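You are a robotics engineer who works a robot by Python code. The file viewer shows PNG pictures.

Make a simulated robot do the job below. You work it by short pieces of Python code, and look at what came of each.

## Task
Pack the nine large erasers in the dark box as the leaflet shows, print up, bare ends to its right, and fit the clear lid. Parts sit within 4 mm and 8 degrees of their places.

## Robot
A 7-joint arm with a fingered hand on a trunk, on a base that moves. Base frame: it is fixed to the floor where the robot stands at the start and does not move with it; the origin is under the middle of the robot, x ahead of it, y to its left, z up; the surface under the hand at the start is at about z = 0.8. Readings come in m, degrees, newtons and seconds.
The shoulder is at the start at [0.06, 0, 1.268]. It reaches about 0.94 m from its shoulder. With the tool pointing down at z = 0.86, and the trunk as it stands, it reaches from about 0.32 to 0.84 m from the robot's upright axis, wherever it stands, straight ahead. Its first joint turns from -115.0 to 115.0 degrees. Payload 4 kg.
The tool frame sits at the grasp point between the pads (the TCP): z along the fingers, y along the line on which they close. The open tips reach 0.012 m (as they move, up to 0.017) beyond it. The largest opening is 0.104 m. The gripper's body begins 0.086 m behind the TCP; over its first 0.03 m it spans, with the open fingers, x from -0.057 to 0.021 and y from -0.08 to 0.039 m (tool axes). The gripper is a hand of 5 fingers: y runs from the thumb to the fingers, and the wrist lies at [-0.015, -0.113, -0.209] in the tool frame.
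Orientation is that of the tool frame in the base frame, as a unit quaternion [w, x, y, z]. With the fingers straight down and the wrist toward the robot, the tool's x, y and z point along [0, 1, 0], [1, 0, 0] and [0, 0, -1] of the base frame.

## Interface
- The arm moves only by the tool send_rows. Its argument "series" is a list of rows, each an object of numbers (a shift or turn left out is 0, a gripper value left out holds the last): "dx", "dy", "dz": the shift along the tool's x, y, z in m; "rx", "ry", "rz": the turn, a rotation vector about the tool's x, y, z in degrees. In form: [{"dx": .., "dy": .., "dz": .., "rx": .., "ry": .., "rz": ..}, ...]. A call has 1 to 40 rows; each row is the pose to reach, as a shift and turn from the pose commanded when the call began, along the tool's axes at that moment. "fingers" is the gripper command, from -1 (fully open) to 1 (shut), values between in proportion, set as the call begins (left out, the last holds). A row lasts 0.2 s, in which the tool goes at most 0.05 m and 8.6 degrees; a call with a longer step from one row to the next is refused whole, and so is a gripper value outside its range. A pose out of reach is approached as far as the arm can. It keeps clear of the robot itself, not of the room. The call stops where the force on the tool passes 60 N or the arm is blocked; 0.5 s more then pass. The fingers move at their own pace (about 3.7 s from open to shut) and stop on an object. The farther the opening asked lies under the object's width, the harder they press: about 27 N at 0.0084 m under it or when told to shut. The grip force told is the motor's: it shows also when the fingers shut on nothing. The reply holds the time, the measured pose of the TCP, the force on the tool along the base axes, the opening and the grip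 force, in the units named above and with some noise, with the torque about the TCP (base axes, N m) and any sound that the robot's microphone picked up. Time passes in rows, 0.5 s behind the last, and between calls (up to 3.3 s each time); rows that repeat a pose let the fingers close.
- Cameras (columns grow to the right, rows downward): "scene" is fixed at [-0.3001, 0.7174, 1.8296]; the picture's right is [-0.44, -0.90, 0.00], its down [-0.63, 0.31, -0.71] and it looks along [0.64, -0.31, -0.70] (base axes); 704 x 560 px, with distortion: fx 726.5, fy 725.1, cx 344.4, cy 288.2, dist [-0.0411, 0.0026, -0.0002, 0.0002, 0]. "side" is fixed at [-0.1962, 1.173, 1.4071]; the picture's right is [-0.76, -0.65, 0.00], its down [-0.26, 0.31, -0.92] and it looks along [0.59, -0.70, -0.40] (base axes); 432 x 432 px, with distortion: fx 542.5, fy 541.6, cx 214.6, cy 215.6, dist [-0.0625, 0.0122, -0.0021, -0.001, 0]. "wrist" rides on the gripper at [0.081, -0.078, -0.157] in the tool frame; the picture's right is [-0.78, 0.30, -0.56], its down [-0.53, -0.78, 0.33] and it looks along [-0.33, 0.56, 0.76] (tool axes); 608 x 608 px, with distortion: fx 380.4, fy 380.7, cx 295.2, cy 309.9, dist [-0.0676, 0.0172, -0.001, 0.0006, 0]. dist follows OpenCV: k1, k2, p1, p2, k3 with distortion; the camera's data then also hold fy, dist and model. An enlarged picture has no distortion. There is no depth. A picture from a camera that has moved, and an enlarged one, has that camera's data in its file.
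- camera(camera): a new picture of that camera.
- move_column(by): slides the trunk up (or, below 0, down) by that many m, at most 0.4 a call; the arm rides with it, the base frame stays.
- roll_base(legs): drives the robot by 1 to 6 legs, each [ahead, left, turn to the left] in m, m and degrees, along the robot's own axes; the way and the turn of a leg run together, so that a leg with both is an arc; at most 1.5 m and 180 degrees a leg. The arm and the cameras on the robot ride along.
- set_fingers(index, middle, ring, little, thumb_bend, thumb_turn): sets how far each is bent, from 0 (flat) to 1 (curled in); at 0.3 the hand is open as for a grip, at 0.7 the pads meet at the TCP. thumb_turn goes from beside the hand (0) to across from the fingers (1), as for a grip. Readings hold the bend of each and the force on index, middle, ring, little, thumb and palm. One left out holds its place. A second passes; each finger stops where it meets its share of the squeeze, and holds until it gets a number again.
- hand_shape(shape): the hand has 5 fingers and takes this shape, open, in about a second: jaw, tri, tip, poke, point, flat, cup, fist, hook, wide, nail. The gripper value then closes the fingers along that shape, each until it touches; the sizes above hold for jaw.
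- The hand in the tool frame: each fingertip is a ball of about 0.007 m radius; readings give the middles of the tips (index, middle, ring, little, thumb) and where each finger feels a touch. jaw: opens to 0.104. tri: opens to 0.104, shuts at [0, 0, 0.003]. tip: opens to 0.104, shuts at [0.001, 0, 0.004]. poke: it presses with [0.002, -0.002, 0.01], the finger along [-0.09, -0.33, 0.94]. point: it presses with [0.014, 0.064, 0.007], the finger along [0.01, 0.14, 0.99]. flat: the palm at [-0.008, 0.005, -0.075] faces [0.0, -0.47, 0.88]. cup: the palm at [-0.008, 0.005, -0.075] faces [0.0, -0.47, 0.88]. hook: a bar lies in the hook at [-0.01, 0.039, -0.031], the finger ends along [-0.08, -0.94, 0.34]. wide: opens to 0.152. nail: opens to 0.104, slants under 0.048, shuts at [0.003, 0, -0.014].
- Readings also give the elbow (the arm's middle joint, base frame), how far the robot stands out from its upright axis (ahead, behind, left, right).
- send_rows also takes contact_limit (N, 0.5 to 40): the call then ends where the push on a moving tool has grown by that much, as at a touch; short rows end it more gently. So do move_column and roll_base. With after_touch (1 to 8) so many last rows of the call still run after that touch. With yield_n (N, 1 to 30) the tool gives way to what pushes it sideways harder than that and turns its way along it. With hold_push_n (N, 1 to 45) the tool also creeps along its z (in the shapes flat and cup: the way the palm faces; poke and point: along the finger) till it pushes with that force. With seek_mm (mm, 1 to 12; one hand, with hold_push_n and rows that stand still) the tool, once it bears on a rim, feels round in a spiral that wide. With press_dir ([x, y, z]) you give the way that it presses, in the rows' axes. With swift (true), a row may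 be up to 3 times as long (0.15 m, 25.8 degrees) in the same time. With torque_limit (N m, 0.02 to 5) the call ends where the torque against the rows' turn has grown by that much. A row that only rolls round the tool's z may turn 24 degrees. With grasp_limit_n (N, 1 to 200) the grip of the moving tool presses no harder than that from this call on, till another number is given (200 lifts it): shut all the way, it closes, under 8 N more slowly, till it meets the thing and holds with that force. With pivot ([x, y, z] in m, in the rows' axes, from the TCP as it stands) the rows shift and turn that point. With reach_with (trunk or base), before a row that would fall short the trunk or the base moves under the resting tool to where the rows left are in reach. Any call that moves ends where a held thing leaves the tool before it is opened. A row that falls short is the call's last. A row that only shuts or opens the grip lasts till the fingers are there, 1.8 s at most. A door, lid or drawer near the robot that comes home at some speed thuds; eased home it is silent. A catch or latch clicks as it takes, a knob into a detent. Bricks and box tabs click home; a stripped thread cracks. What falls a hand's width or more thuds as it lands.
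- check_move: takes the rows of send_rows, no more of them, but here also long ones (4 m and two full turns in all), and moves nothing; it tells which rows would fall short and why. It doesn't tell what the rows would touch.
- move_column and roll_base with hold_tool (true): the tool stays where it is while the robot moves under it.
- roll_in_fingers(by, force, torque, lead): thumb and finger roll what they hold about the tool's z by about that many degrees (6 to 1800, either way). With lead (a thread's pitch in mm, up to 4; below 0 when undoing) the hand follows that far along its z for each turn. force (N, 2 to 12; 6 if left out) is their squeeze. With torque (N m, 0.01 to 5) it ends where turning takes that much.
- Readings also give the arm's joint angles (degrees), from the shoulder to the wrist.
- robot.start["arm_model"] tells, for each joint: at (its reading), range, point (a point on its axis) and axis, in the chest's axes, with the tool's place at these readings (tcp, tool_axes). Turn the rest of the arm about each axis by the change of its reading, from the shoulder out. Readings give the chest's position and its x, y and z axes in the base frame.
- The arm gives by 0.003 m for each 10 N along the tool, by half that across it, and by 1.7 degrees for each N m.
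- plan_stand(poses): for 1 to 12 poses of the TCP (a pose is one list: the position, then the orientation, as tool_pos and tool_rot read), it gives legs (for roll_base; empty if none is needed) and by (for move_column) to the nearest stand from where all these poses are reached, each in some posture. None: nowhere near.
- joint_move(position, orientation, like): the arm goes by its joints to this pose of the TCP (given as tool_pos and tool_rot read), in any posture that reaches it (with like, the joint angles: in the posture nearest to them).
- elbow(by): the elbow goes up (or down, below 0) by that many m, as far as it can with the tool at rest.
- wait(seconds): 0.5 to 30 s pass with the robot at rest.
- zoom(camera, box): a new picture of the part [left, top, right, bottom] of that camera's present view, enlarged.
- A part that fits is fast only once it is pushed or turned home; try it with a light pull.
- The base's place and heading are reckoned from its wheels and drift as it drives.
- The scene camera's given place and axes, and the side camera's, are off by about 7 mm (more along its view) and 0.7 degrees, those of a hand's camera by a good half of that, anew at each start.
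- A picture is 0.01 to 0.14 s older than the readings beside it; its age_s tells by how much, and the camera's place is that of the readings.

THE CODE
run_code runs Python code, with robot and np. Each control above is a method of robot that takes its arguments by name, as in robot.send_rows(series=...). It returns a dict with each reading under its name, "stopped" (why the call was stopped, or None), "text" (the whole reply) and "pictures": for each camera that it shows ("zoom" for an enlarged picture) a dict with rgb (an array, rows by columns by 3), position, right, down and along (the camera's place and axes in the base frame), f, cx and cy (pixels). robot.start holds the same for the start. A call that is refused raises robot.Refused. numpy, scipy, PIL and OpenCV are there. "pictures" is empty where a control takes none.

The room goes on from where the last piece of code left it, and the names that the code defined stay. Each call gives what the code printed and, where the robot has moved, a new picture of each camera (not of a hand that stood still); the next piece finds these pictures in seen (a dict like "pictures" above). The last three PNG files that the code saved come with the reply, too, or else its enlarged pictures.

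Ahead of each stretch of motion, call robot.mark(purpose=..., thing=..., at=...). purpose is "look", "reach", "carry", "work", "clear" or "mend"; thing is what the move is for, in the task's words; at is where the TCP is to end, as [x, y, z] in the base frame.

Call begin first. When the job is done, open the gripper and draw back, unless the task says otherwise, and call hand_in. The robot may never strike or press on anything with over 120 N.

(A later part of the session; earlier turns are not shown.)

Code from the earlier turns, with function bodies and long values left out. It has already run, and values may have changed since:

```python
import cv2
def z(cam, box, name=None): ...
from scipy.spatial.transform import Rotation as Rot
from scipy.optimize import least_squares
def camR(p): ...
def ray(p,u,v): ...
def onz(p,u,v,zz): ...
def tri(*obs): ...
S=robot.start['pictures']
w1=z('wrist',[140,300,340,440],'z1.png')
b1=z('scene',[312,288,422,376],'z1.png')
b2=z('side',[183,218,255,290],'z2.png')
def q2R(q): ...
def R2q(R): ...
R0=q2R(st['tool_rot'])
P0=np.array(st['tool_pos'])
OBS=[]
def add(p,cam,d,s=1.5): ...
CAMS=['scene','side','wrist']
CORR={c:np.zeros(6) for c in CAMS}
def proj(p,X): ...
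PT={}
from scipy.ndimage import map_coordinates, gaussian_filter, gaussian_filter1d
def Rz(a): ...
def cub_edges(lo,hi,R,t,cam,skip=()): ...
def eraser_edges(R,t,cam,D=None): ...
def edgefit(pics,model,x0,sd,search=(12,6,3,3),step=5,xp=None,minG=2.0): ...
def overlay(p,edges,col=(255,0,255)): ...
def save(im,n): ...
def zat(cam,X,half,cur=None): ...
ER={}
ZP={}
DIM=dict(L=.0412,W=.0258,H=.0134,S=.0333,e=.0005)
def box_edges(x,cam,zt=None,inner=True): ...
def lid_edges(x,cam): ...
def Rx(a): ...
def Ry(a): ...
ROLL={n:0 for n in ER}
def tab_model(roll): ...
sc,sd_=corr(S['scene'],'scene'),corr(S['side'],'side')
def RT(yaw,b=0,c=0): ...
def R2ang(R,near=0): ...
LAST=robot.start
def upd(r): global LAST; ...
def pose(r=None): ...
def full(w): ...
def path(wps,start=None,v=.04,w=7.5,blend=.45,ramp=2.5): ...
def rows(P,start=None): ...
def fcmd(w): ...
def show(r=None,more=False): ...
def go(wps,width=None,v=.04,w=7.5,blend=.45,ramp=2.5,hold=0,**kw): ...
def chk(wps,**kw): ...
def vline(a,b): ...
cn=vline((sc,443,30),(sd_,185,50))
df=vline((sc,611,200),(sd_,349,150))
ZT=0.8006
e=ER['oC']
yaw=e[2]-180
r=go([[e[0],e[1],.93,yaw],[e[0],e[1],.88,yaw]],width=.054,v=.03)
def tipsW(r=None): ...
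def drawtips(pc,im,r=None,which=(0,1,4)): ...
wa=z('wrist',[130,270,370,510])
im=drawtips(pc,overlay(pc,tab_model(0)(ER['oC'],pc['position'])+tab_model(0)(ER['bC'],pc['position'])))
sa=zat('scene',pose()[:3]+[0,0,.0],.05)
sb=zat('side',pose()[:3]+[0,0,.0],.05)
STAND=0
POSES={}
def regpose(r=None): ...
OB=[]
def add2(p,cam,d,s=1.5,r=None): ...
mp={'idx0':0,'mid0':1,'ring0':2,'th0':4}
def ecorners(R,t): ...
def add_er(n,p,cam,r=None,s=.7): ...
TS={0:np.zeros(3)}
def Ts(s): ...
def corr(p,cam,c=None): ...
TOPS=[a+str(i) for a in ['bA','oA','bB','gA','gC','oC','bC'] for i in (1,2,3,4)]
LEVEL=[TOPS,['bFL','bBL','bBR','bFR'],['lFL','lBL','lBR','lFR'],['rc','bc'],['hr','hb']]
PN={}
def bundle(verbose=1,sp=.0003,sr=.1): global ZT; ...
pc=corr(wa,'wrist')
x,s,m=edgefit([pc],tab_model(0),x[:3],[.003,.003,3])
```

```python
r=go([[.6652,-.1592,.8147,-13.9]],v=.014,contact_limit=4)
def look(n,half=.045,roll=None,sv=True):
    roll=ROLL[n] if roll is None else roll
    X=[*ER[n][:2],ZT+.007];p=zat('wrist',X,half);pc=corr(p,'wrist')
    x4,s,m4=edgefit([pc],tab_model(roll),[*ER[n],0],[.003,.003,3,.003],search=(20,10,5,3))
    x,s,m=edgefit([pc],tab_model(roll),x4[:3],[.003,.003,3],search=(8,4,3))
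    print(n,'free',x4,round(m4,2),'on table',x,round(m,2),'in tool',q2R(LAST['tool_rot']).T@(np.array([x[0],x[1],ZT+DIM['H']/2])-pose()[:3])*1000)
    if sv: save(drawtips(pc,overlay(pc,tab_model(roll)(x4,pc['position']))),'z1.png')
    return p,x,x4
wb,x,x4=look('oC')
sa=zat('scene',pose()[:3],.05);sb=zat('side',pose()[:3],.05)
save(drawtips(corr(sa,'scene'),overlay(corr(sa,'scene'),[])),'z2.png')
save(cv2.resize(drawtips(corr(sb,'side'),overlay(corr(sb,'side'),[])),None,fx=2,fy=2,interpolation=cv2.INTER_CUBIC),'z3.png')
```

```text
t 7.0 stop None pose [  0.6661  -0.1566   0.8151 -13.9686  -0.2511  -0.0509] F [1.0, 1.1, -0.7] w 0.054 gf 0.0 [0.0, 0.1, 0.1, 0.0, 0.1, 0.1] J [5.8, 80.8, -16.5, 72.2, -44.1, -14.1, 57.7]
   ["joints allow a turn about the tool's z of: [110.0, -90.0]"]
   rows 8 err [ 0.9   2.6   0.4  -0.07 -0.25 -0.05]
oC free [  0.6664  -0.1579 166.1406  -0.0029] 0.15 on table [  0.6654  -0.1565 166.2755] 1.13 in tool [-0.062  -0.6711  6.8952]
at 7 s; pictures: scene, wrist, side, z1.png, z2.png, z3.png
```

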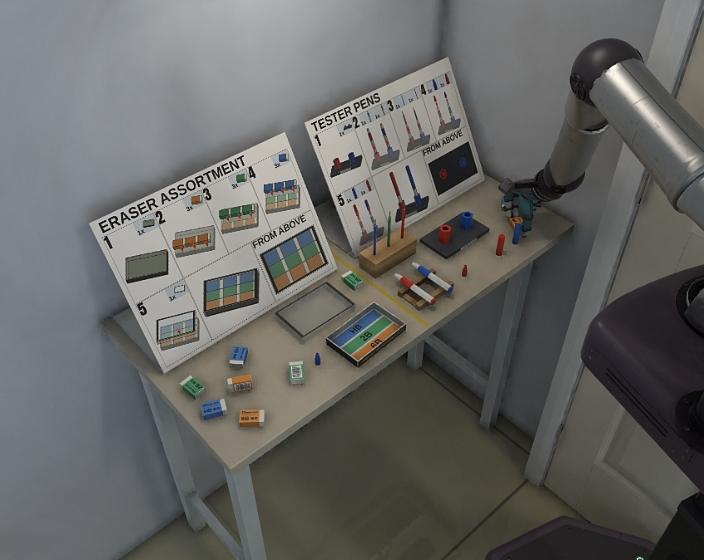

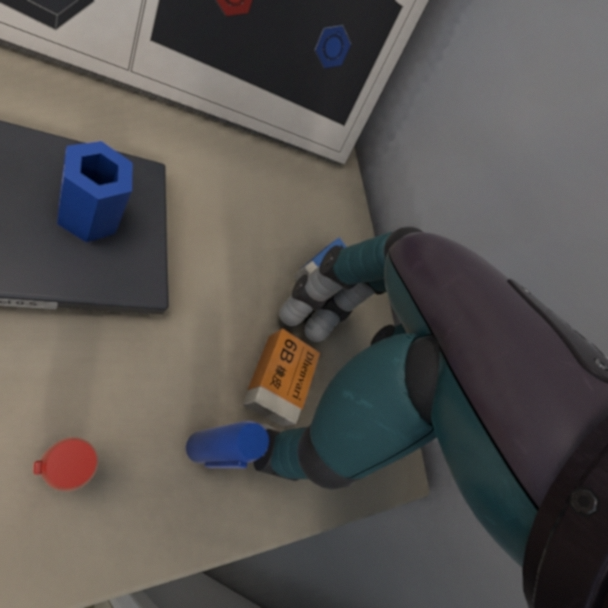

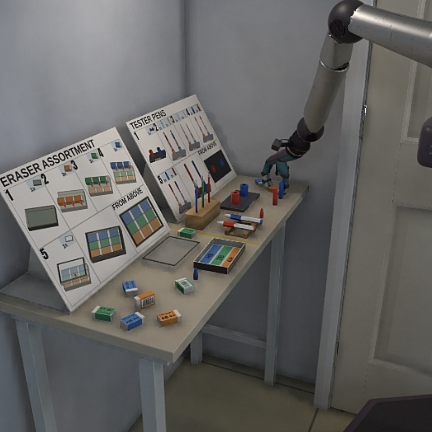

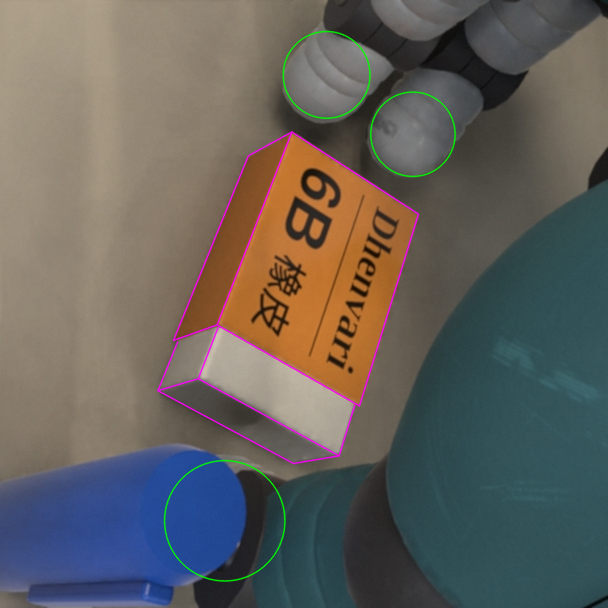

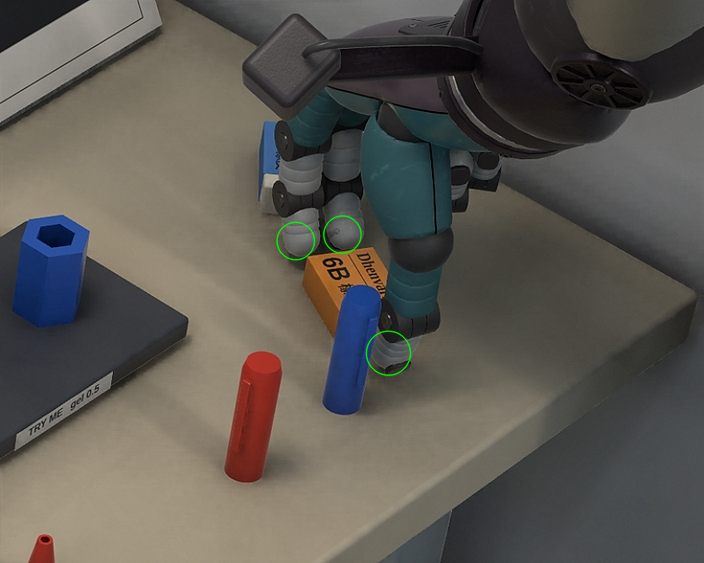

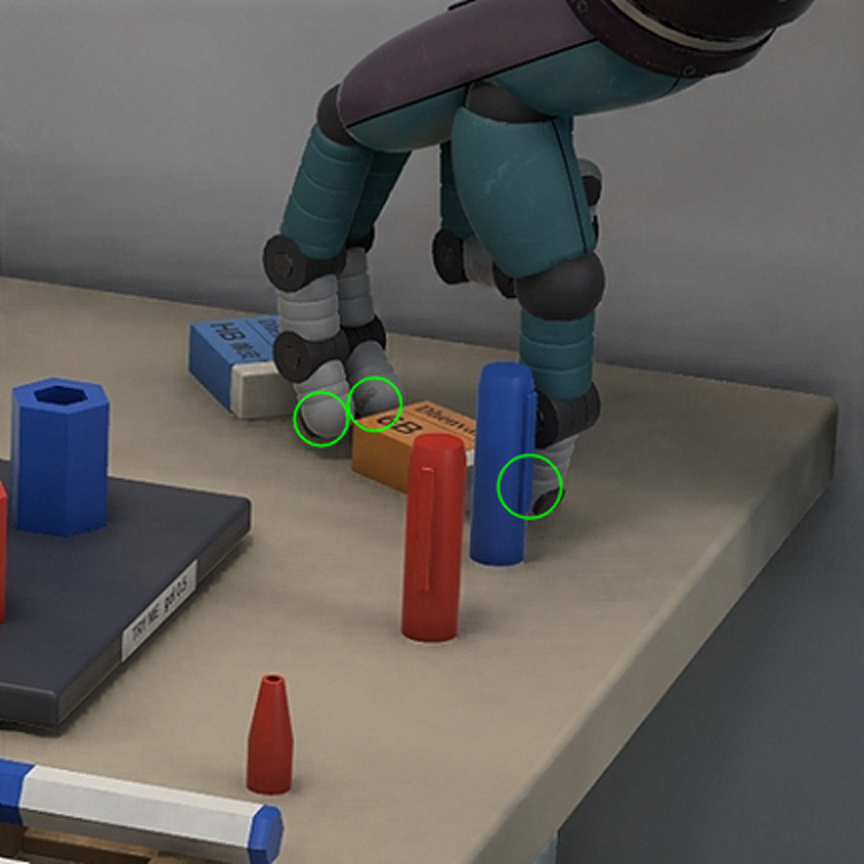

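```python
add_er('oC',wb,'wrist')
add2(wb,'wrist',{0:(327,78),1:(412,135),'bc':(186,516)},3)
add2(seen['wrist'],'wrist',dict(pb=(333,46),k4=(167,26),k3=(345,124),hb=(98,167),rc=(71,463)),1)
add2(sa,'scene',{0:(297,241),1:(343,233),4:(391,352)},2)
add2(sb,'side',{0:(161.5,209.5),1:(188,202)},1.5)
bundle(2,sp=.0005,sr=.12)
_,x,x4=look('oC',sv=False)
print(LAST['fingertips'])
for p in (w1,wa,wb):
    pc=corr(p,'wrist');mod=lambda x,cam:eraser_edges(Rz(x[2]),np.array([x[0],x[1],ZT+.0134-x[5]/2]),cam,dict(L=x[3],W=x[4],H=x[5],S=x[6],e=.0005))
    x,s,m=edgefit([pc],mod,[*ER['oC'],.0412,.0258,.0134,.0333],[.003,.003,3,.002,.002,.002,.002],search=(12,6,3,2));print(x[:3],x[3:]*1000,m)
print(wb['position'],wb['age_s'],pose()[:3]+q2R(LAST['tool_rot'])@(R0.T@(S['wrist']['position']-P0)))
```

```text
scene [ 1.79 -2.26  2.53] [ 0.332 -0.703  0.199] sd [3.17 2.83 3.94] [0.11 0.11 0.14]
side [-1.57 -4.78  4.  ] [0.022 0.627 0.106] sd [3.24 1.99 4.32] [0.07 0.11 0.1 ]
wrist [2.35 2.6  4.03] [-0.642 -0.189 -0.111] sd [0.54 0.57 0.7 ] [0.14 0.14 0.15]
ZT 0.8015 sd 0.0007 TS {0: array([-0.,  0.,  0.])} rms 1.1333643105983182 [(0, 0.0, 'k4', array([ 1.3, -2.4])), (2, 0.0, 4, array([ 0.6, -2. ])), (2, 3.9, 'k4', array([ 0.4, -2.1])), (2, 7.0, 'k4', array([-15.9,   8.1]))]
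0.0 [-0.19  0.37 -0.4 ] [ 0.05  0.04 -0.03]
3.9 [ 0.41  0.41 -0.25] [ 0.08 -0.07  0.  ]
7.0 [-0.25 -0.94  0.69] [-0.12  0.09  0.07]
oC free [  0.6661  -0.1576 166.2126  -0.0021] 0.16 on table [  0.6654  -0.1566 166.3334] 1.26 in tool [-0.1793 -0.6766  6.8731]
[[0.0092, 0.0345, 0.0043], [-0.0091, 0.0342, 0.004], [-0.0249, -0.007, -0.0559], [-0.0362, -0.0098, -0.0622], [0.0004, -0.0355, 0.003]]
[  0.6659  -0.1585 166.2751] [41.2358 25.6407 12.6564 33.0663] 0.14936848529767588
[  0.6648  -0.1584 166.1082] [41.1144 25.7092 13.4099 33.0488] 0.14494013010206536
[  0.6654  -0.1564 166.1843] [40.6468 25.4295 13.3179 32.8718] 0.15767355321794516
[ 0.6105 -0.0581  0.973 ] 0.116 [ 0.6103 -0.0586  0.9728]
at 7 s; pictures: 066_zoom.png
```

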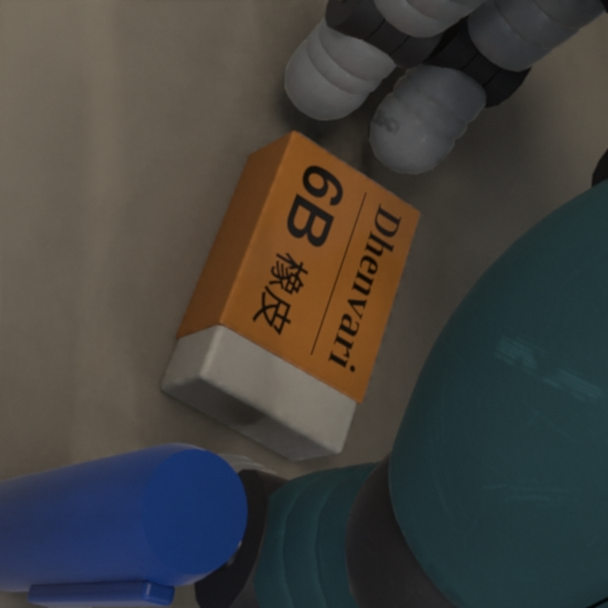

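```python
OB[:]=[o for o in OB if not(o['n']=='k4' and o['k']==7.0)]
def close(d=(0,0,0),rz=0,force=8,n=4):
    row=dict(dx=float(d[0]),dy=float(d[1]),dz=float(d[2]),rz=float(rz))
    r=upd(robot.send_rows(series=[row]*n,fingers=1,grasp_limit_n=force));show();print(np.array(r['fingertips'])[[0,1,4]]*1000);return r
r=close((-.001,0,.001))
print(r['text'])
wc,x,x4=look('oC')
sa=zat('scene',pose()[:3],.05);sb=zat('side',pose()[:3],.05)
save(drawtips(corr(sa,'scene'),overlay(corr(sa,'scene'),[])),'z2.png')
save(cv2.resize(drawtips(corr(sb,'side'),overlay(corr(sb,'side'),[])),None,fx=2,fy=2,interpolation=cv2.INTER_CUBIC),'z3.png')
```

```text
t 8.4 stop None pose [  0.6646  -0.1579   0.8145 -13.9685  -0.1805  -0.1411] F [-0.6, -0.3, 0.7] w 0.0368 gf 7.9 [4.0, 3.1, 0.0, 0.1, 7.0, 0.0] J [5.9, 81.0, -16.6, 72.2, -44.0, -14.3, 57.6]
   ['mean force: [0.04, 0.13, 0.16]', 'touch: [[0.0087, 0.0204, 0.0038], [-0.0091, 0.021, 0.0042], -, -, [-0.0001, -0.0219, 0.0029]]', "joints allow a turn about the tool's z of: [110.0, -90.0]"]
[[  9.2  26.    4. ]
 [ -9.2  26.    3.3]
 [  0.7 -26.    2.8]]
t: 8.4
tool_pos: [0.6646, -0.1579, 0.8145]
tool_rot: [0.0, 0.788, 0.616, 0.002]
wrist_force: [-0.6, -0.3, 0.7]
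mean force: [0.04, 0.13, 0.16]
wrist_torque: [-0.02, 0.0, 0.03]
gripper_width: 0.0368
grasp_force: 7.9
shape: tri
bend: [0.56, 0.56, 0.97, 0.99, 0.56, 1.0]
finger forces: [4.0, 3.1, 0.0, 0.1, 7.0, 0.0]
fingertips: [[0.0092, 0.026, 0.004], [-0.0092, 0.026, 0.0033], [-0.0247, -0.0071, -0.059], [-0.0365, -0.0084, -0.0649], [0.0007, -0.026, 0.0028]]
touch: [[0.0087, 0.0204, 0.0038], [-0.0091, 0.021, 0.0042], -, -, [-0.0001, -0.0219, 0.0029]]
joint angles: [5.9, 81.0, -16.6, 72.2, -44.0, -14.3, 57.6]
elbow: [0.4035, -0.0326, 1.3256]
joints allow a turn about the tool's z of: [110.0, -90.0]
trunk travel left (down, up): [-0.848, 0.142]
robot x, y, heading: [0.0001, -0.0002, -0.1]
stands out: [0.726, 0.276, 0.276, 0.276]
chest position: [0.0023, -0.0001, 1.2685]
chest axes: [[1.0, 0.0, -0.0021], [0.0, 1.0, -0.0002], [0.0021, 0.0002, 1.0]]
oC free [  0.6643  -0.1593 166.9139  -0.0011] 0.37 on table [  0.664   -0.1587 166.9697] 0.53 in tool [-0.9138 -0.4468  6.2705]
at 8 s; pictures: scene, wrist, side, z1.png, z2.png, z3.png
```

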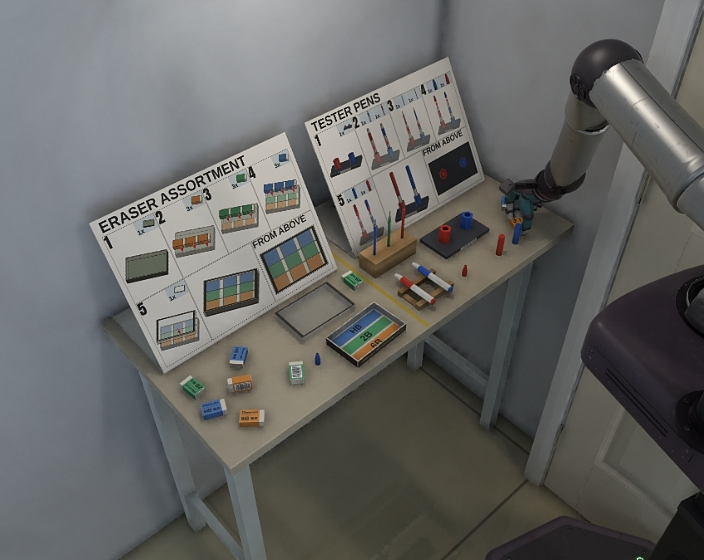

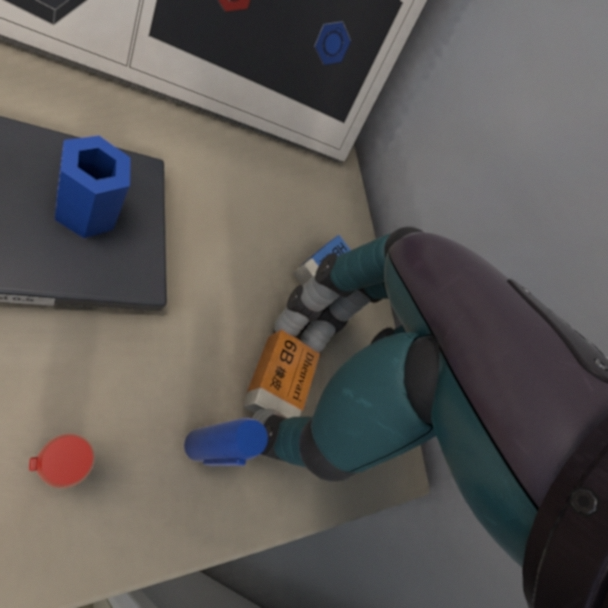

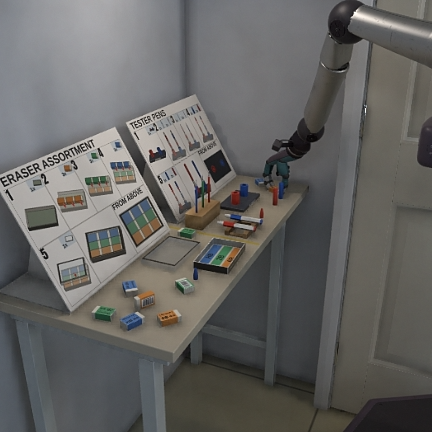

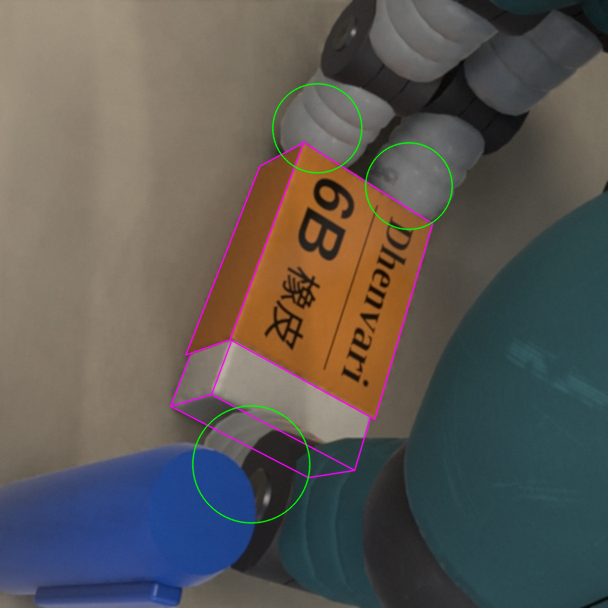

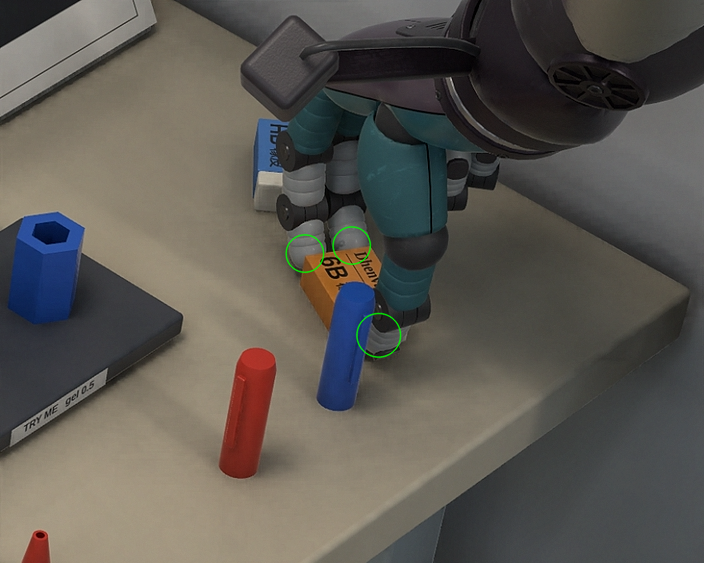

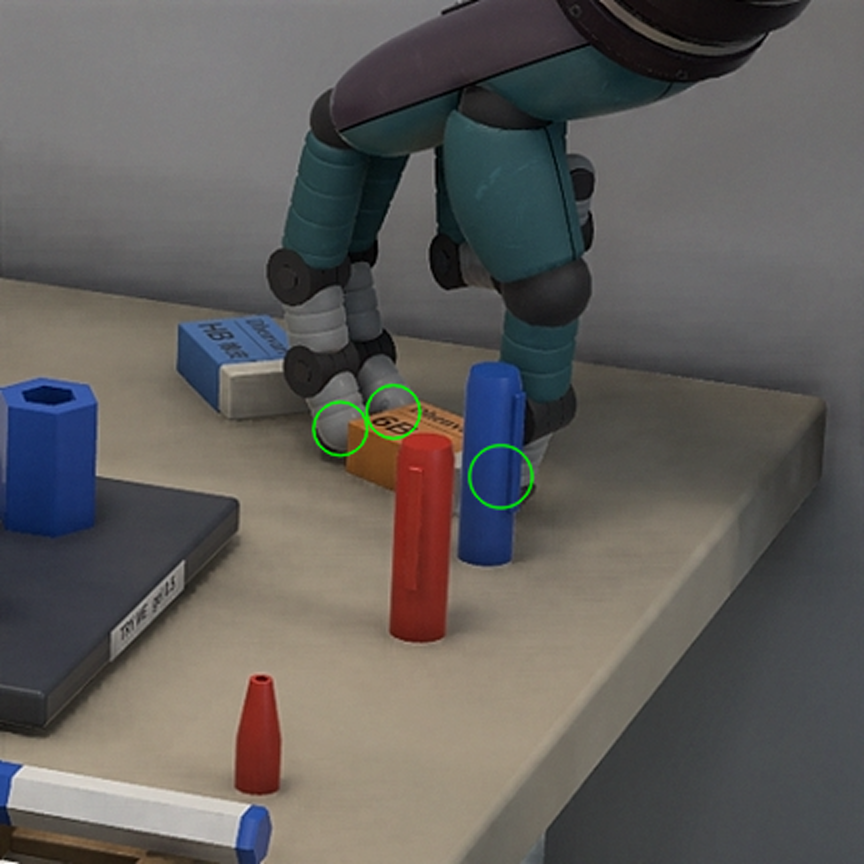

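```python
p=pose()
wps=[[p[0]-.001,p[1]-.004,.88,-14],[.64,-.15,.92,-5],[.50,-.03,.92,60],[.432,.078,.885,109.8]]
chk(wps)
robot.mark(purpose='carry',thing='orange eraser',at=[0.511,0.238,0.827])
r=go(wps)
print(np.array(r['fingertips'])[[0,1,4]]*1000, r['elbow'])
```

```text
21 every row is in reach
fingertips at the last pose, as now bent (base frame): [[0.418, 0.098, 0.881], [0.434, 0.105, 0.881], [0.46, 0.079, 0.944], [0.471, 0.082, 0.95], [0.444, 0.052, 0.882]]
t 13.2 stop None pose [  0.4355   0.0779   0.8848 109.5647  -0.1323   0.0934] F [-0.3, -0.6, -1.1] w 0.0361 gf 8.5 [4.1, 3.5, 0.0, 0.1, 7.7, 0.0] J [-2.0, 63.3, -6.4, 97.9, -124.5, -50.7, 20.5]
   ['touch: [[0.0092, 0.0196, 0.0037], [-0.0085, 0.0202, 0.0039], -, -, [0.0008, -0.0221, 0.0029]]', "joints allow a turn about the tool's z of: [360.0, -240.0]"]
   rows 21 err [ 3.5  -0.1  -0.2  -0.24 -0.13  0.09]
[[  9.2  26.    4. ]
 [ -9.5  24.9   3.7]
 [  1.2 -28.7   3.1]] [0.3703, 0.0078, 1.4227]
at 13 s; pictures: scene, wrist, side
```

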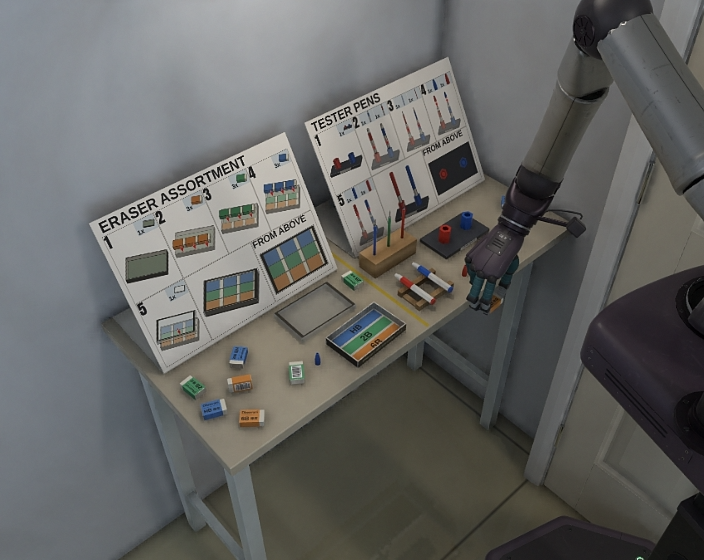

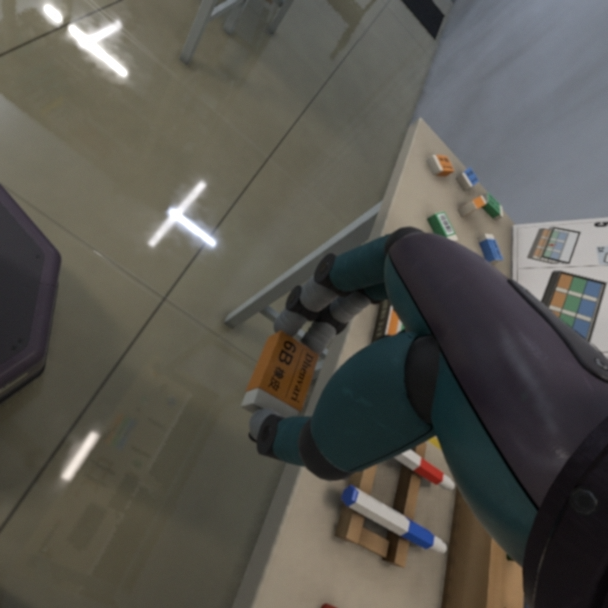

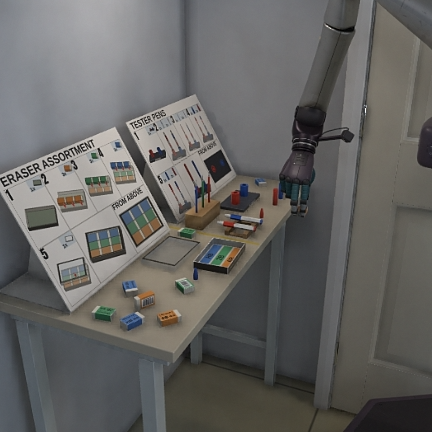

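```python
r=upd(robot.roll_base(legs=[[0.075,0.16,0]]));show(more=True)
```

```text
t 15.1 stop None pose [  0.508    0.2371   0.8843 109.9231  -0.1129  -0.0198] F [0.8, -0.5, -0.3] w 0.0363 gf 8.4 [4.1, 3.3, 0.1, 0.1, 7.5, 0.1] J [-1.9, 63.5, -6.4, 97.7, -124.6, -51.0, 20.3]
t: 15.1
tool_pos: [0.508, 0.2371, 0.8843]
tool_rot: [-0.001, -0.173, 0.985, 0.0]
wrist_force: [0.8, -0.5, -0.3]
wrist_torque: [-0.01, -0.01, 0.01]
gripper_width: 0.0363
grasp_force: 8.4
shape: tri
bend: [0.56, 0.56, 1.0, 1.0, 0.56, 1.0]
finger forces: [4.1, 3.3, 0.1, 0.1, 7.5, 0.1]
fingertips: [[0.0092, 0.026, 0.004], [-0.0095, 0.0249, 0.0037], [-0.0249, -0.0041, -0.0651], [-0.037, -0.0061, -0.071], [-0.0005, -0.0274, 0.0042]]
touch: [[0.0082, 0.0201, 0.0042], [-0.0084, 0.0199, 0.0042], -, -, [-0.0002, -0.0223, 0.003]]
joint angles: [-1.9, 63.5, -6.4, 97.7, -124.6, -51.0, 20.3]
elbow: [0.4458, 0.1657, 1.4246]
trunk travel left (down, up): [-0.848, 0.142]
robot x, y, heading: [0.0725, 0.1598, -0.1]
stands out: [0.549, 0.276, 0.276, 0.276]
chest position: [0.0753, 0.1585, 1.2671]
chest axes: [[1.0, 0.0025, -0.0019], [-0.0025, 1.0, -0.001], [0.0019, 0.001, 1.0]]
at 15 s; pictures: scene, wrist, side
```

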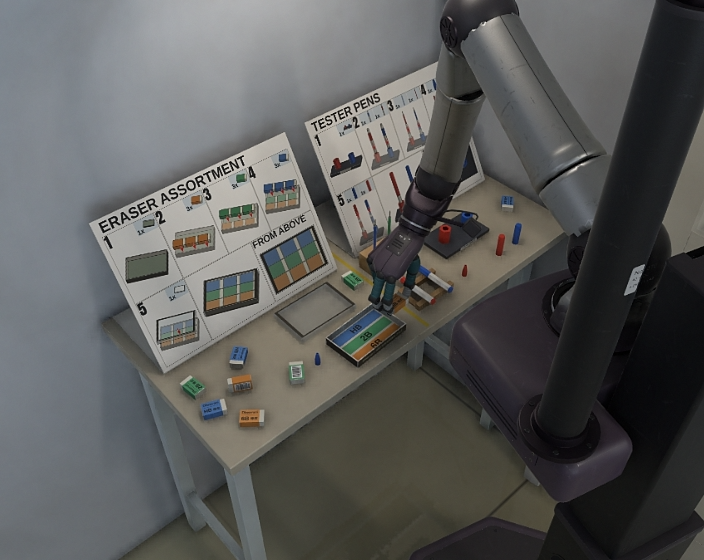

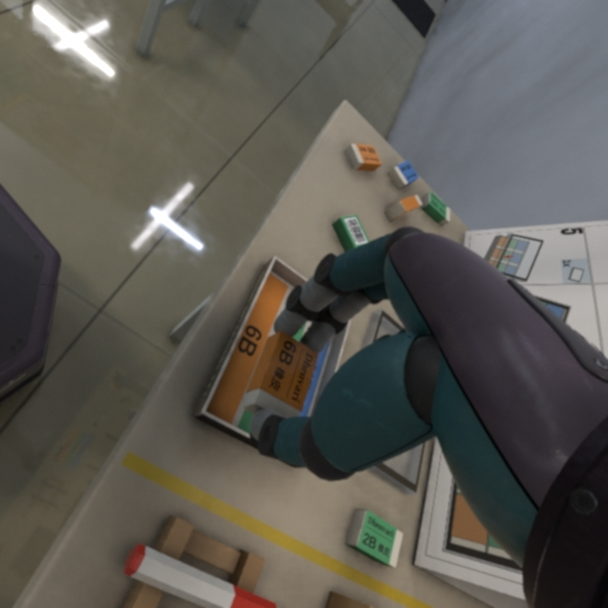

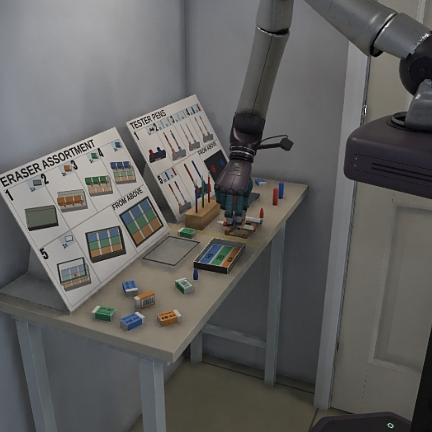

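```python
STAND=1;TS[1]=np.zeros(3)
for n in ['gC','oA','bB','gA']:
    ER[n][:2]=((PT[n+'1']+PT[n+'2'])/2+Rz(ER[n][2])@[DIM['L']/2,0,0])[:2]
wbox=z('wrist',[180,245,400,465]);pc=corr(wbox,'wrist')
BOX=np.array([.5222+.0008,.2883,-70.17,.1327,.0845,.0174,.0016])
save(drawtips(pc,overlay(pc,box_edges(BOX,pc['position']))),'z1.png')
wg=zat('wrist',[*ER['gC'][:2],.807],.04);wf=z('wrist',[340,130,460,250])
ims=[]
for p in (wg,wf):
    pc=corr(p,'wrist');ims.append(overlay(pc,sum([tab_model(ROLL[n])(ER[n],pc['position']) for n in ['gC','oA','bB','gA','oB','gB']],[])))
save(np.hstack(ims),'z2.png')
sa=zat('scene',pose()[:3]-[0,0,.02],.05);sb=zat('side',pose()[:3]-[0,0,.02],.05)
save(np.hstack([drawtips(corr(sa,'scene'),overlay(corr(sa,'scene'),[])),cv2.resize(drawtips(corr(sb,'side'),overlay(corr(sb,'side'),[])),(563,563),interpolation=cv2.INTER_CUBIC)]),'z3.png')
```

```text
at 15 s; pictures: z1.png, z2.png, z3.png
```

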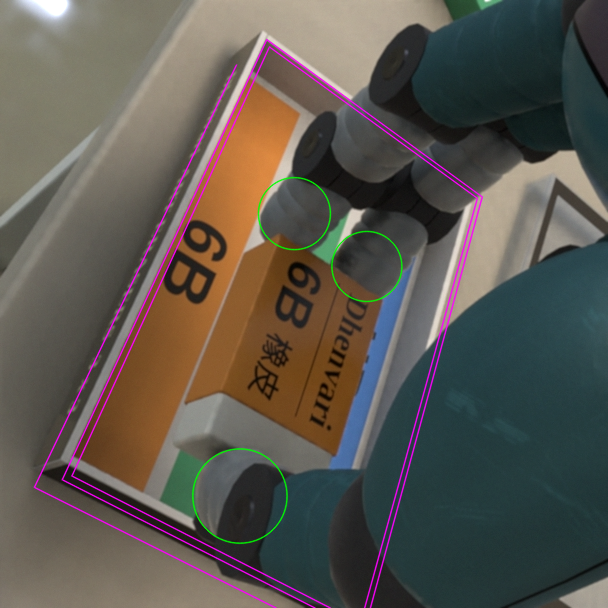

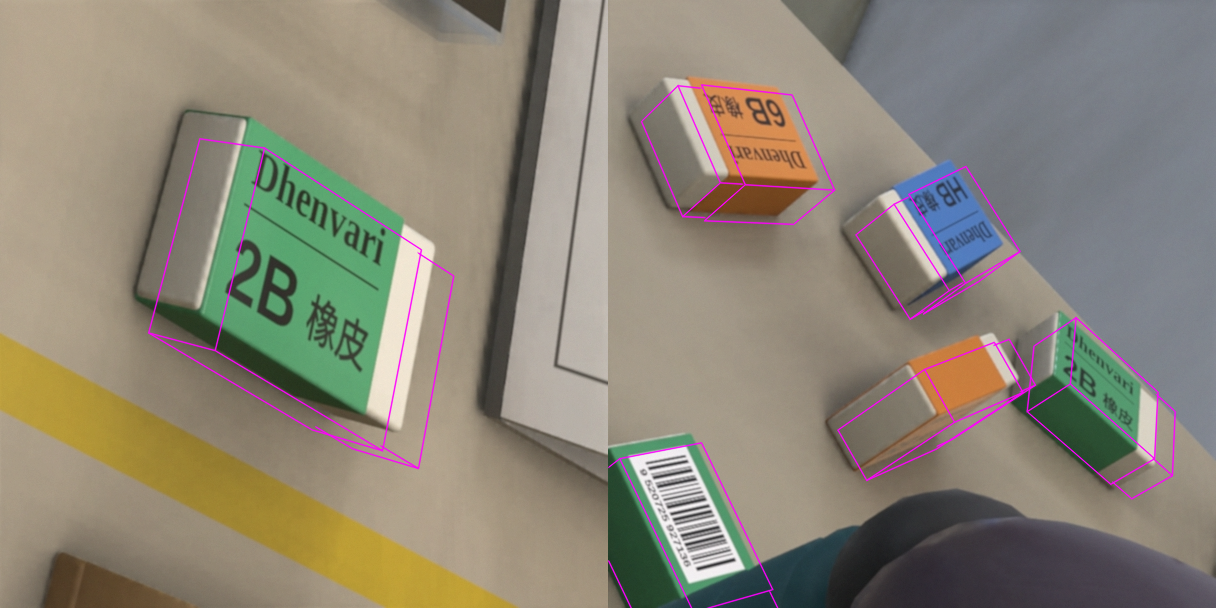

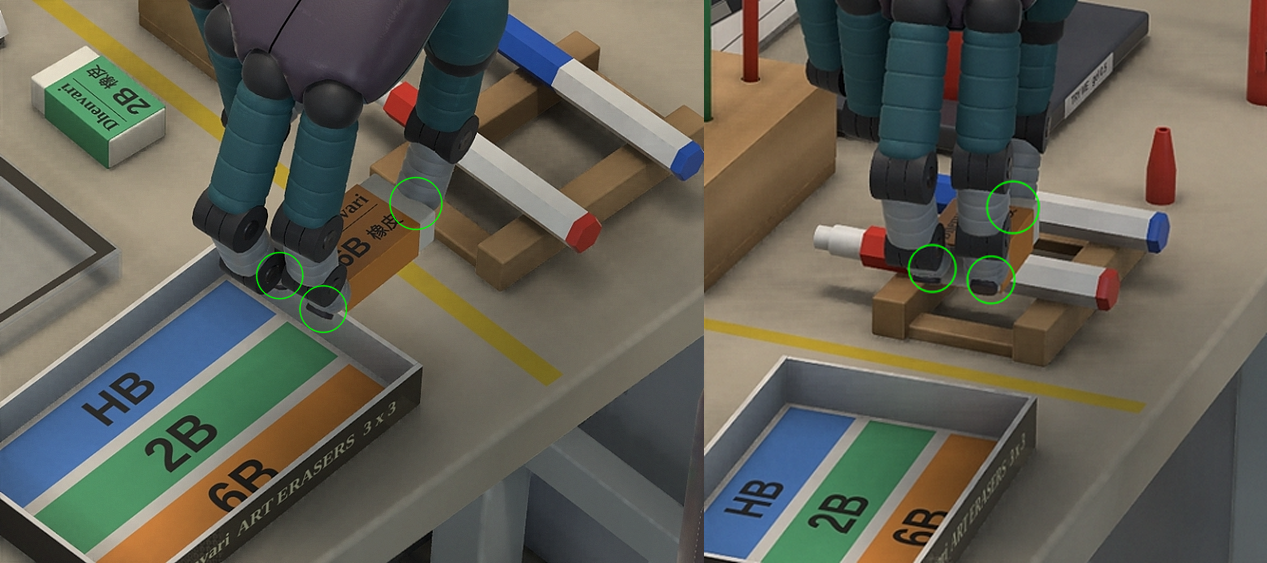

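```python
add2(wbox,'wrist',dict(bFL=(263,31),bFR=(56,461),h1a=(222,392),h1b=(185,403),h1c=(334,456)),1.5)
add2(sa,'scene',dict(h1a=(419,230),h1b=(418,258),h1c=(358,183)),1.5)
k=432/563
add2(sb,'side',dict(h1a=((1032-704)*k,208*k)),1.5)
add2(wg,'wrist',dict(gC1=(201,309),gC2=(248,117),gC3=(404,217),gC4=(366,412)),2)
add2(wf,'wrist',dict(oA2=(818-608,181),oA3=(730-608,177),oA4=(686-608,77),oA1=(778-608,86)),2)
add2(wbox,'wrist',{0:(296,214),1:(368,266)},2)
bundle(2,sp=.0005,sr=.12)
def cur(X):
    A,b=Ts(TS[STAND]);return A.T@(X-b)
def refresh(names):
    for n in names:
        pics=[corr(p,c) for p,c in ZP[n] if c!='wrist']
        x,s,m=edgefit(pics,tab_model(ROLL[n]),ER[n],[.004,.004,3],search=(12,6,3,2));ER[n]=x;print(n,x,round(m,2))
for n in ['gC','oA','bB','gA','bA','bC']:
    old=ER[n][:2].copy();ER[n][:2]=cur((PT[n+'1']+PT[n+'2'])/2+Rz(ER[n][2])@[DIM['L']/2,0,0])[:2]
    if n=='oA': dd=ER[n][:2]-old
ER['oB'][:2]+=dd;ER['gB'][:2]+=dd
for n in ['bB','gA']: add_er(n,wf,'wrist',s=1.2)
bundle(2,sp=.0005,sr=.12)
refresh(['gC','oA','bB','gA','bA','bC','oB','gB'])
```

```text
scene [ 1.22 -3.44  2.89] [ 0.258 -0.668  0.094] sd [2.93 2.56 3.94] [0.09 0.1  0.12]
side [-0.66 -3.96  4.99] [0.033 0.606 0.05 ] sd [3.14 1.81 4.27] [0.07 0.1  0.09]
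wrist [1.93 2.69 3.67] [-0.599 -0.096 -0.158] sd [0.45 0.48 0.69] [0.12 0.12 0.12]
ZT 0.8011 sd 0.0007 TS {0: array([-0.,  0.,  0.]), 1: array([ 0.0023, -0.0014, -0.0018])} rms 0.5265922537535825 [(2, 0.0, 4, array([ 0.9, -2.3])), (0, 15.1, 'h1a', array([-0.7, -3. ]))]
0.0 [-0.14  0.48 -0.65] [ 0.05  0.14 -0.01]
3.9 [ 0.42  0.36 -0.56] [ 0.03 -0.02  0.03]
7.0 [-0.31 -1.04  0.51] [0.   0.03 0.03]
15.1 [ 0.01 -0.    0.63] [ 0.18 -0.04  0.  ]
scene [ 1.42 -3.29  2.93] [ 0.268 -0.677  0.108] sd [2.87 2.48 3.94] [0.09 0.1  0.11]
side [-0.67 -4.08  4.88] [0.031 0.604 0.06 ] sd [3.13 1.69 4.23] [0.06 0.1  0.09]
wrist [1.86 2.73 3.7 ] [-0.589 -0.078 -0.156] sd [0.42 0.47 0.69] [0.12 0.11 0.12]
ZT 0.8011 sd 0.0006 TS {0: array([-0.,  0.,  0.]), 1: array([ 0.0025, -0.0018, -0.0013])} rms 0.5177547881503735 [(2, 0.0, 4, array([ 0.9, -2.2])), (0, 15.1, 'h1a', array([-0.6, -3. ]))]
0.0 [-0.17  0.48 -0.65] [ 0.06  0.14 -0.01]
3.9 [ 0.43  0.36 -0.54] [ 0.03 -0.02  0.03]
7.0 [-0.29 -1.05  0.54] [0.01 0.03 0.03]
15.1 [ 0.01 -0.    0.58] [ 0.2  -0.05  0.  ]
gC [ 0.665   0.2501 14.5635] 0.23
oA [   0.4326    0.5526 -113.3297] 0.13
bB [  0.4787   0.6055 -96.9104] 0.18
gA [ 0.5408  0.6249 23.6641] 0.28
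bA [  0.5714   0.5282 148.6467] 0.18
bC [  0.7382  -0.1797 145.4246] 0.21
oB [ 0.5072  0.5477 77.426 ] 0.45
gB [  0.492    0.4454 -18.9097] 0.28
at 15 s; pictures: none, as the robot has not moved
```

```python
def hand_spheres(r=None):
    r=r or LAST;F=np.array(r['fingertips']);out=[]
    def chain(P,rad):
        for a,b,ra,rb in zip(P[:-1],P[1:],rad[:-1],rad[1:]):
            for t in np.linspace(0,1,6): out.append([*(a+(b-a)*t),ra+(rb-ra)*t])
    for i in (0,1):
        if F[i][2]>-.02: chain([F[i],F[i]+[0,.010,-.017],np.array([F[i][0],F[i][1]*.6+.026,-.042]),np.array([F[i][0]+.003,.022,-.083])],[.0075,.0105,.0115,.012])
    chain([F[4],F[4]+[0,-.012,-.022],np.array([0,F[4][1]*.45-.028,-.056]),np.array([0,F[4][1]*.2-.027,-.08]),np.array([0,-.025,-.105])],[.0088,.013,.014,.021,.016])
    for xx in (-.04,-.015,.005): chain([np.array([xx,.015,-.08]),np.array([xx,-.04,-.125])],[.02,.025])
    chain([np.array([-.025,-.005,-.06]),np.array([-.028,.02,-.045]),np.array([-.04,.015,-.055])],[.012,.014,.013])
    chain([np.array([-.015,-.06,-.14]),np.array([-.015,-.113,-.209])],[.04,.045])
    out=np.array(out);out[:,:3]=np.array(r['tool_pos'])+out[:,:3]@q2R(r['tool_rot']).T;return out
def visible(X,cam,sph=None,boxes=()):
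    d=cam-X;L=np.linalg.norm(d,axis=1,keepdims=True);d=d/L;ok=np.ones(len(X),bool)
    if sph is not None:
        v=sph[None,:,:3]-X[:,None,:];t=np.einsum('nki,ni->nk',v,d);t=np.maximum(t,.006)
        ok&=~(np.linalg.norm(v-t[...,None]*d[:,None,:],axis=2)<sph[None,:,3]).any(1)
    for R,T,h in boxes:
        o=(X-T)@R;dd=d@R+1e-12;t1=(-h-o)/dd;t2=(h-o)/dd
        tn=np.minimum(t1,t2).max(1);tf=np.maximum(t1,t2).min(1);ok&=~((tf>tn+.0003)&(tf>.0012))
    return ok
def edgefit2(pics,model,x0,sd,search=(12,6,3,3),step=5,xp=None,minG=1.5,sph=None,boxes=None,dbg=None,prior=None):
    x=np.array(x0,float);xp=x.copy() if xp is None else np.array(xp);sd=np.array(sd,float)
    ims=[gaussian_filter(p['rgb'].astype(float),(0.8,0.8,0)) for p in pics]
    for sr0 in search:
        M=[]
        for pi,(p,im) in enumerate(zip(pics,ims)):
            sr=max(2,int(round(sr0*p.get('k',1))));bx=boxes(x,pi) if boxes else ()
            for ei,E in enumerate(model(x,pi)):
                A,B,vis,w=E[:4]
                if not vis: continue
                a,b=proj(p,A),proj(p,B);ln=np.linalg.norm(b-a)
                if ln<8: continue
                tt=(b-a)/ln;n=np.array([-tt[1],tt[0]]);m=min(.2,6/ln+.01)
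                X=A+np.linspace(m,1-m,int(min(120,max(2,ln*.8/step))))[:,None]*(B-A);c=proj(p,X)
                ok=(c[:,0]>sr+3)&(c[:,1]>sr+3)&(c[:,0]<im.shape[1]-sr-4)&(c[:,1]<im.shape[0]-sr-4)&visible(X,p['position'],sph,bx)
                c=c[ok]
                if not len(c): continue
                ks=np.arange(-sr-1,sr+1.01,.5)
                g=c[:,None,None,:]+ks[None,:,None,None]*n+np.arange(-3,4)[None,None,:,None]*tt
                pr=np.stack([map_coordinates(im[...,k],[g[...,1],g[...,0]],order=1,mode='nearest').mean(2) for k in range(3)],-1)
                D=gaussian_filter1d(pr,1.2,axis=1,order=1,mode='nearest')*2;G=np.linalg.norm(D,axis=2)
                if len(E)>4: G=np.maximum(0,D.sum(2)/1.73*np.sign((proj(p,A+E[4]*.001)-a)@n))
                pts=[]
                for ci,Gi in zip(c,G):
                    pk=np.where((Gi[1:-1]>=Gi[:-2])&(Gi[1:-1]>Gi[2:])&(Gi[1:-1]>minG))[0]+1
                    if not len(pk): continue
                    k=pk[np.argmax(Gi[pk]**.6*np.exp(-.5*(ks[pk]/(sr*.8))**2))]
                    d=ks[k]+.25*(Gi[k-1]-Gi[k+1])/(Gi[k-1]-2*Gi[k]+Gi[k+1]-1e-9)
                    pts.append([*(ci+d*n),w*min(1,Gi[k]/8)])
                if pts: M.append((pi,ei,np.array(pts)))
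        def res(y,raw=False):
            xx=xp+y*sd;r=[];UV=[proj(p,np.array([e[:2] for e in model(xx,pi)])) for pi,p in enumerate(pics)]
            for pi,ei,pts in M:
                a,b=UV[pi][ei];tt=(b-a)/np.linalg.norm(b-a)
                r.append(((pts[:,:2]-a)@np.array([-tt[1],tt[0]]))*(1 if raw else pts[:,2]))
            return np.concatenate(r)
        y=(x-xp)/sd
        for it in range(4):
            r0=res(y,True);wt=1/np.sqrt(1+(r0/max(.8,sr0/(1.5+it*1.5)))**2)
            sol=least_squares(lambda y:np.concatenate([res(y)*wt/2.5,y]+([prior(xp+y*sd)] if prior else [])),y,max_nfev=3,diff_step=None);y=sol.x
        x=xp+y*sd
    r=res(y,True);s=np.sqrt(np.diag(np.linalg.inv(sol.jac.T@sol.jac)))*sd
    idx=np.concatenate([[pi]*len(pts) for pi,ei,pts in M])
    return x,s,[round(float(np.median(np.abs(r[idx==i]))),2) if (idx==i).any() else None for i in range(len(pics))]
BD=dict(L=.1327,W=.0845,H=.0174,t=.0016)
def rim_edges(R,T,cam,D=None):
    D=D or BD;L,W,H,t=[D[k] for k in 'LWHt'];E=[]
    for a,b,v,k in cub_edges([-L/2,-W/2,0],[L/2,W/2,H],R,T,cam):
        if k[0]==2: continue
        out=R[:,k[1]]*(1 if k[2] else -1)
        if k[4]==1: E.append((a,b,True,1.,-out))
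        else: E.append((a,b,v and (cam-a)@out>.12*np.linalg.norm(cam-a),.4,out))
    for a,b,v,k in cub_edges([-L/2+t,-W/2+t,0],[L/2-t,W/2-t,H],R,T,cam):
        if k[0]!=2 and k[4]==1: E.append((a,b,True,1.,R[:,k[1]]*(1 if k[2] else -1)))
    return E
def wall_boxes(R,T):
    L,W,H,t=[BD[k] for k in 'LWHt']
    return [(R,T+R@[s*(L-t)/2,0,H/2],np.array([t/2,W/2,H/2])-1e-4) for s in(-1,1)]+[(R,T+R@[0,s*(W-t)/2,H/2],np.array([L/2,t/2,H/2])-1e-4) for s in(-1,1)]
EH=np.array([.0206,.0125,.0063])
c=cur(np.mean([PT[k] for k in ['bFL','bBL','bBR','bFR']],0))
pcs=[corr(b1,'scene'),corr(b2,'side'),corr(wbox,'wrist')]
mod=lambda x,i:rim_edges(Rz(x[2]),np.array([x[0],x[1],ZT])+(x[7+3*(i-1):10+3*(i-1)] if i else 0),pcs[i]['position'],dict(zip('LWHt',x[3:7])))
hb_=[(q2R(LAST['tool_rot']),pose()[:3]+q2R(LAST['tool_rot'])@[0,0,-.03],np.array([.015,.045,.045]))]
x,s,m=edgefit2(pcs,mod,[c[0],c[1],-70.15,.1327,.0845,.0174,.0016]+[0]*6,[.003,.003,2,.002,.002,.001,.0005]+[.0005]*6,search=(8,4,2,2),boxes=lambda x,i:hb_ if i==2 else ())
print(x[:3],x[3:]*1000,s[3:7]*1000,m)
BOX=x[:3].copy();BD=dict(zip('LWHt',x[3:7]))
save(overlay(pcs[0],[e[:4] for e in mod(x,0)]),'z1.png');save(overlay(pcs[2],[e[:4] for e in mod(x,2)]),'z2.png')
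# held eraser in the tool frame
CAMR=R0.T@camR(S['wrist']);CAMT=np.array([.081,-.078,-.157])
ts=[];Rs=[]
for o in OB:
    if o['cam']==2 and o['k'] not in [a for a,_ in ts]:
        P_,R_=POSES[o['k']][:2];ts.append((o['k'],R_.T@(o['t']-P_)));Rs.append(R_.T@o['R'])
print(ts);CAMR=Rot.from_matrix(Rs).mean().as_matrix();CAMT=np.mean([b for a,b in ts],0)
print([np.degrees(Rot.from_matrix(CAMR.T@R).as_rotvec()) for R in Rs])
wh=z('wrist',[225,310,345,430]);save(overlay(wh,[]),'z3.png')
```

```text
[  0.5202   0.2911 -70.1737] [132.2953  84.6287  17.4161   1.9593  -0.089    0.0219  -0.0052  -0.2145  -0.2764  -0.6977] [0.1462 0.1205 0.2344 0.0617] [0.15, 0.16, 0.27]
[(0.0, array([ 0.0823, -0.0776, -0.1574])), (3.9, array([ 0.0821, -0.0778, -0.1584])), (7.0, array([ 0.0829, -0.0776, -0.1576])), (15.1, array([ 0.0816, -0.0777, -0.1576]))]
[array([ 0.1202,  0.06  , -0.0235]), array([0.0739, 0.0035, 0.1183]), array([-0.1219,  0.0013,  0.0064]), array([-0.0722, -0.0647, -0.1012])]
at 15 s; pictures: z1.png, z2.png, z3.png
```

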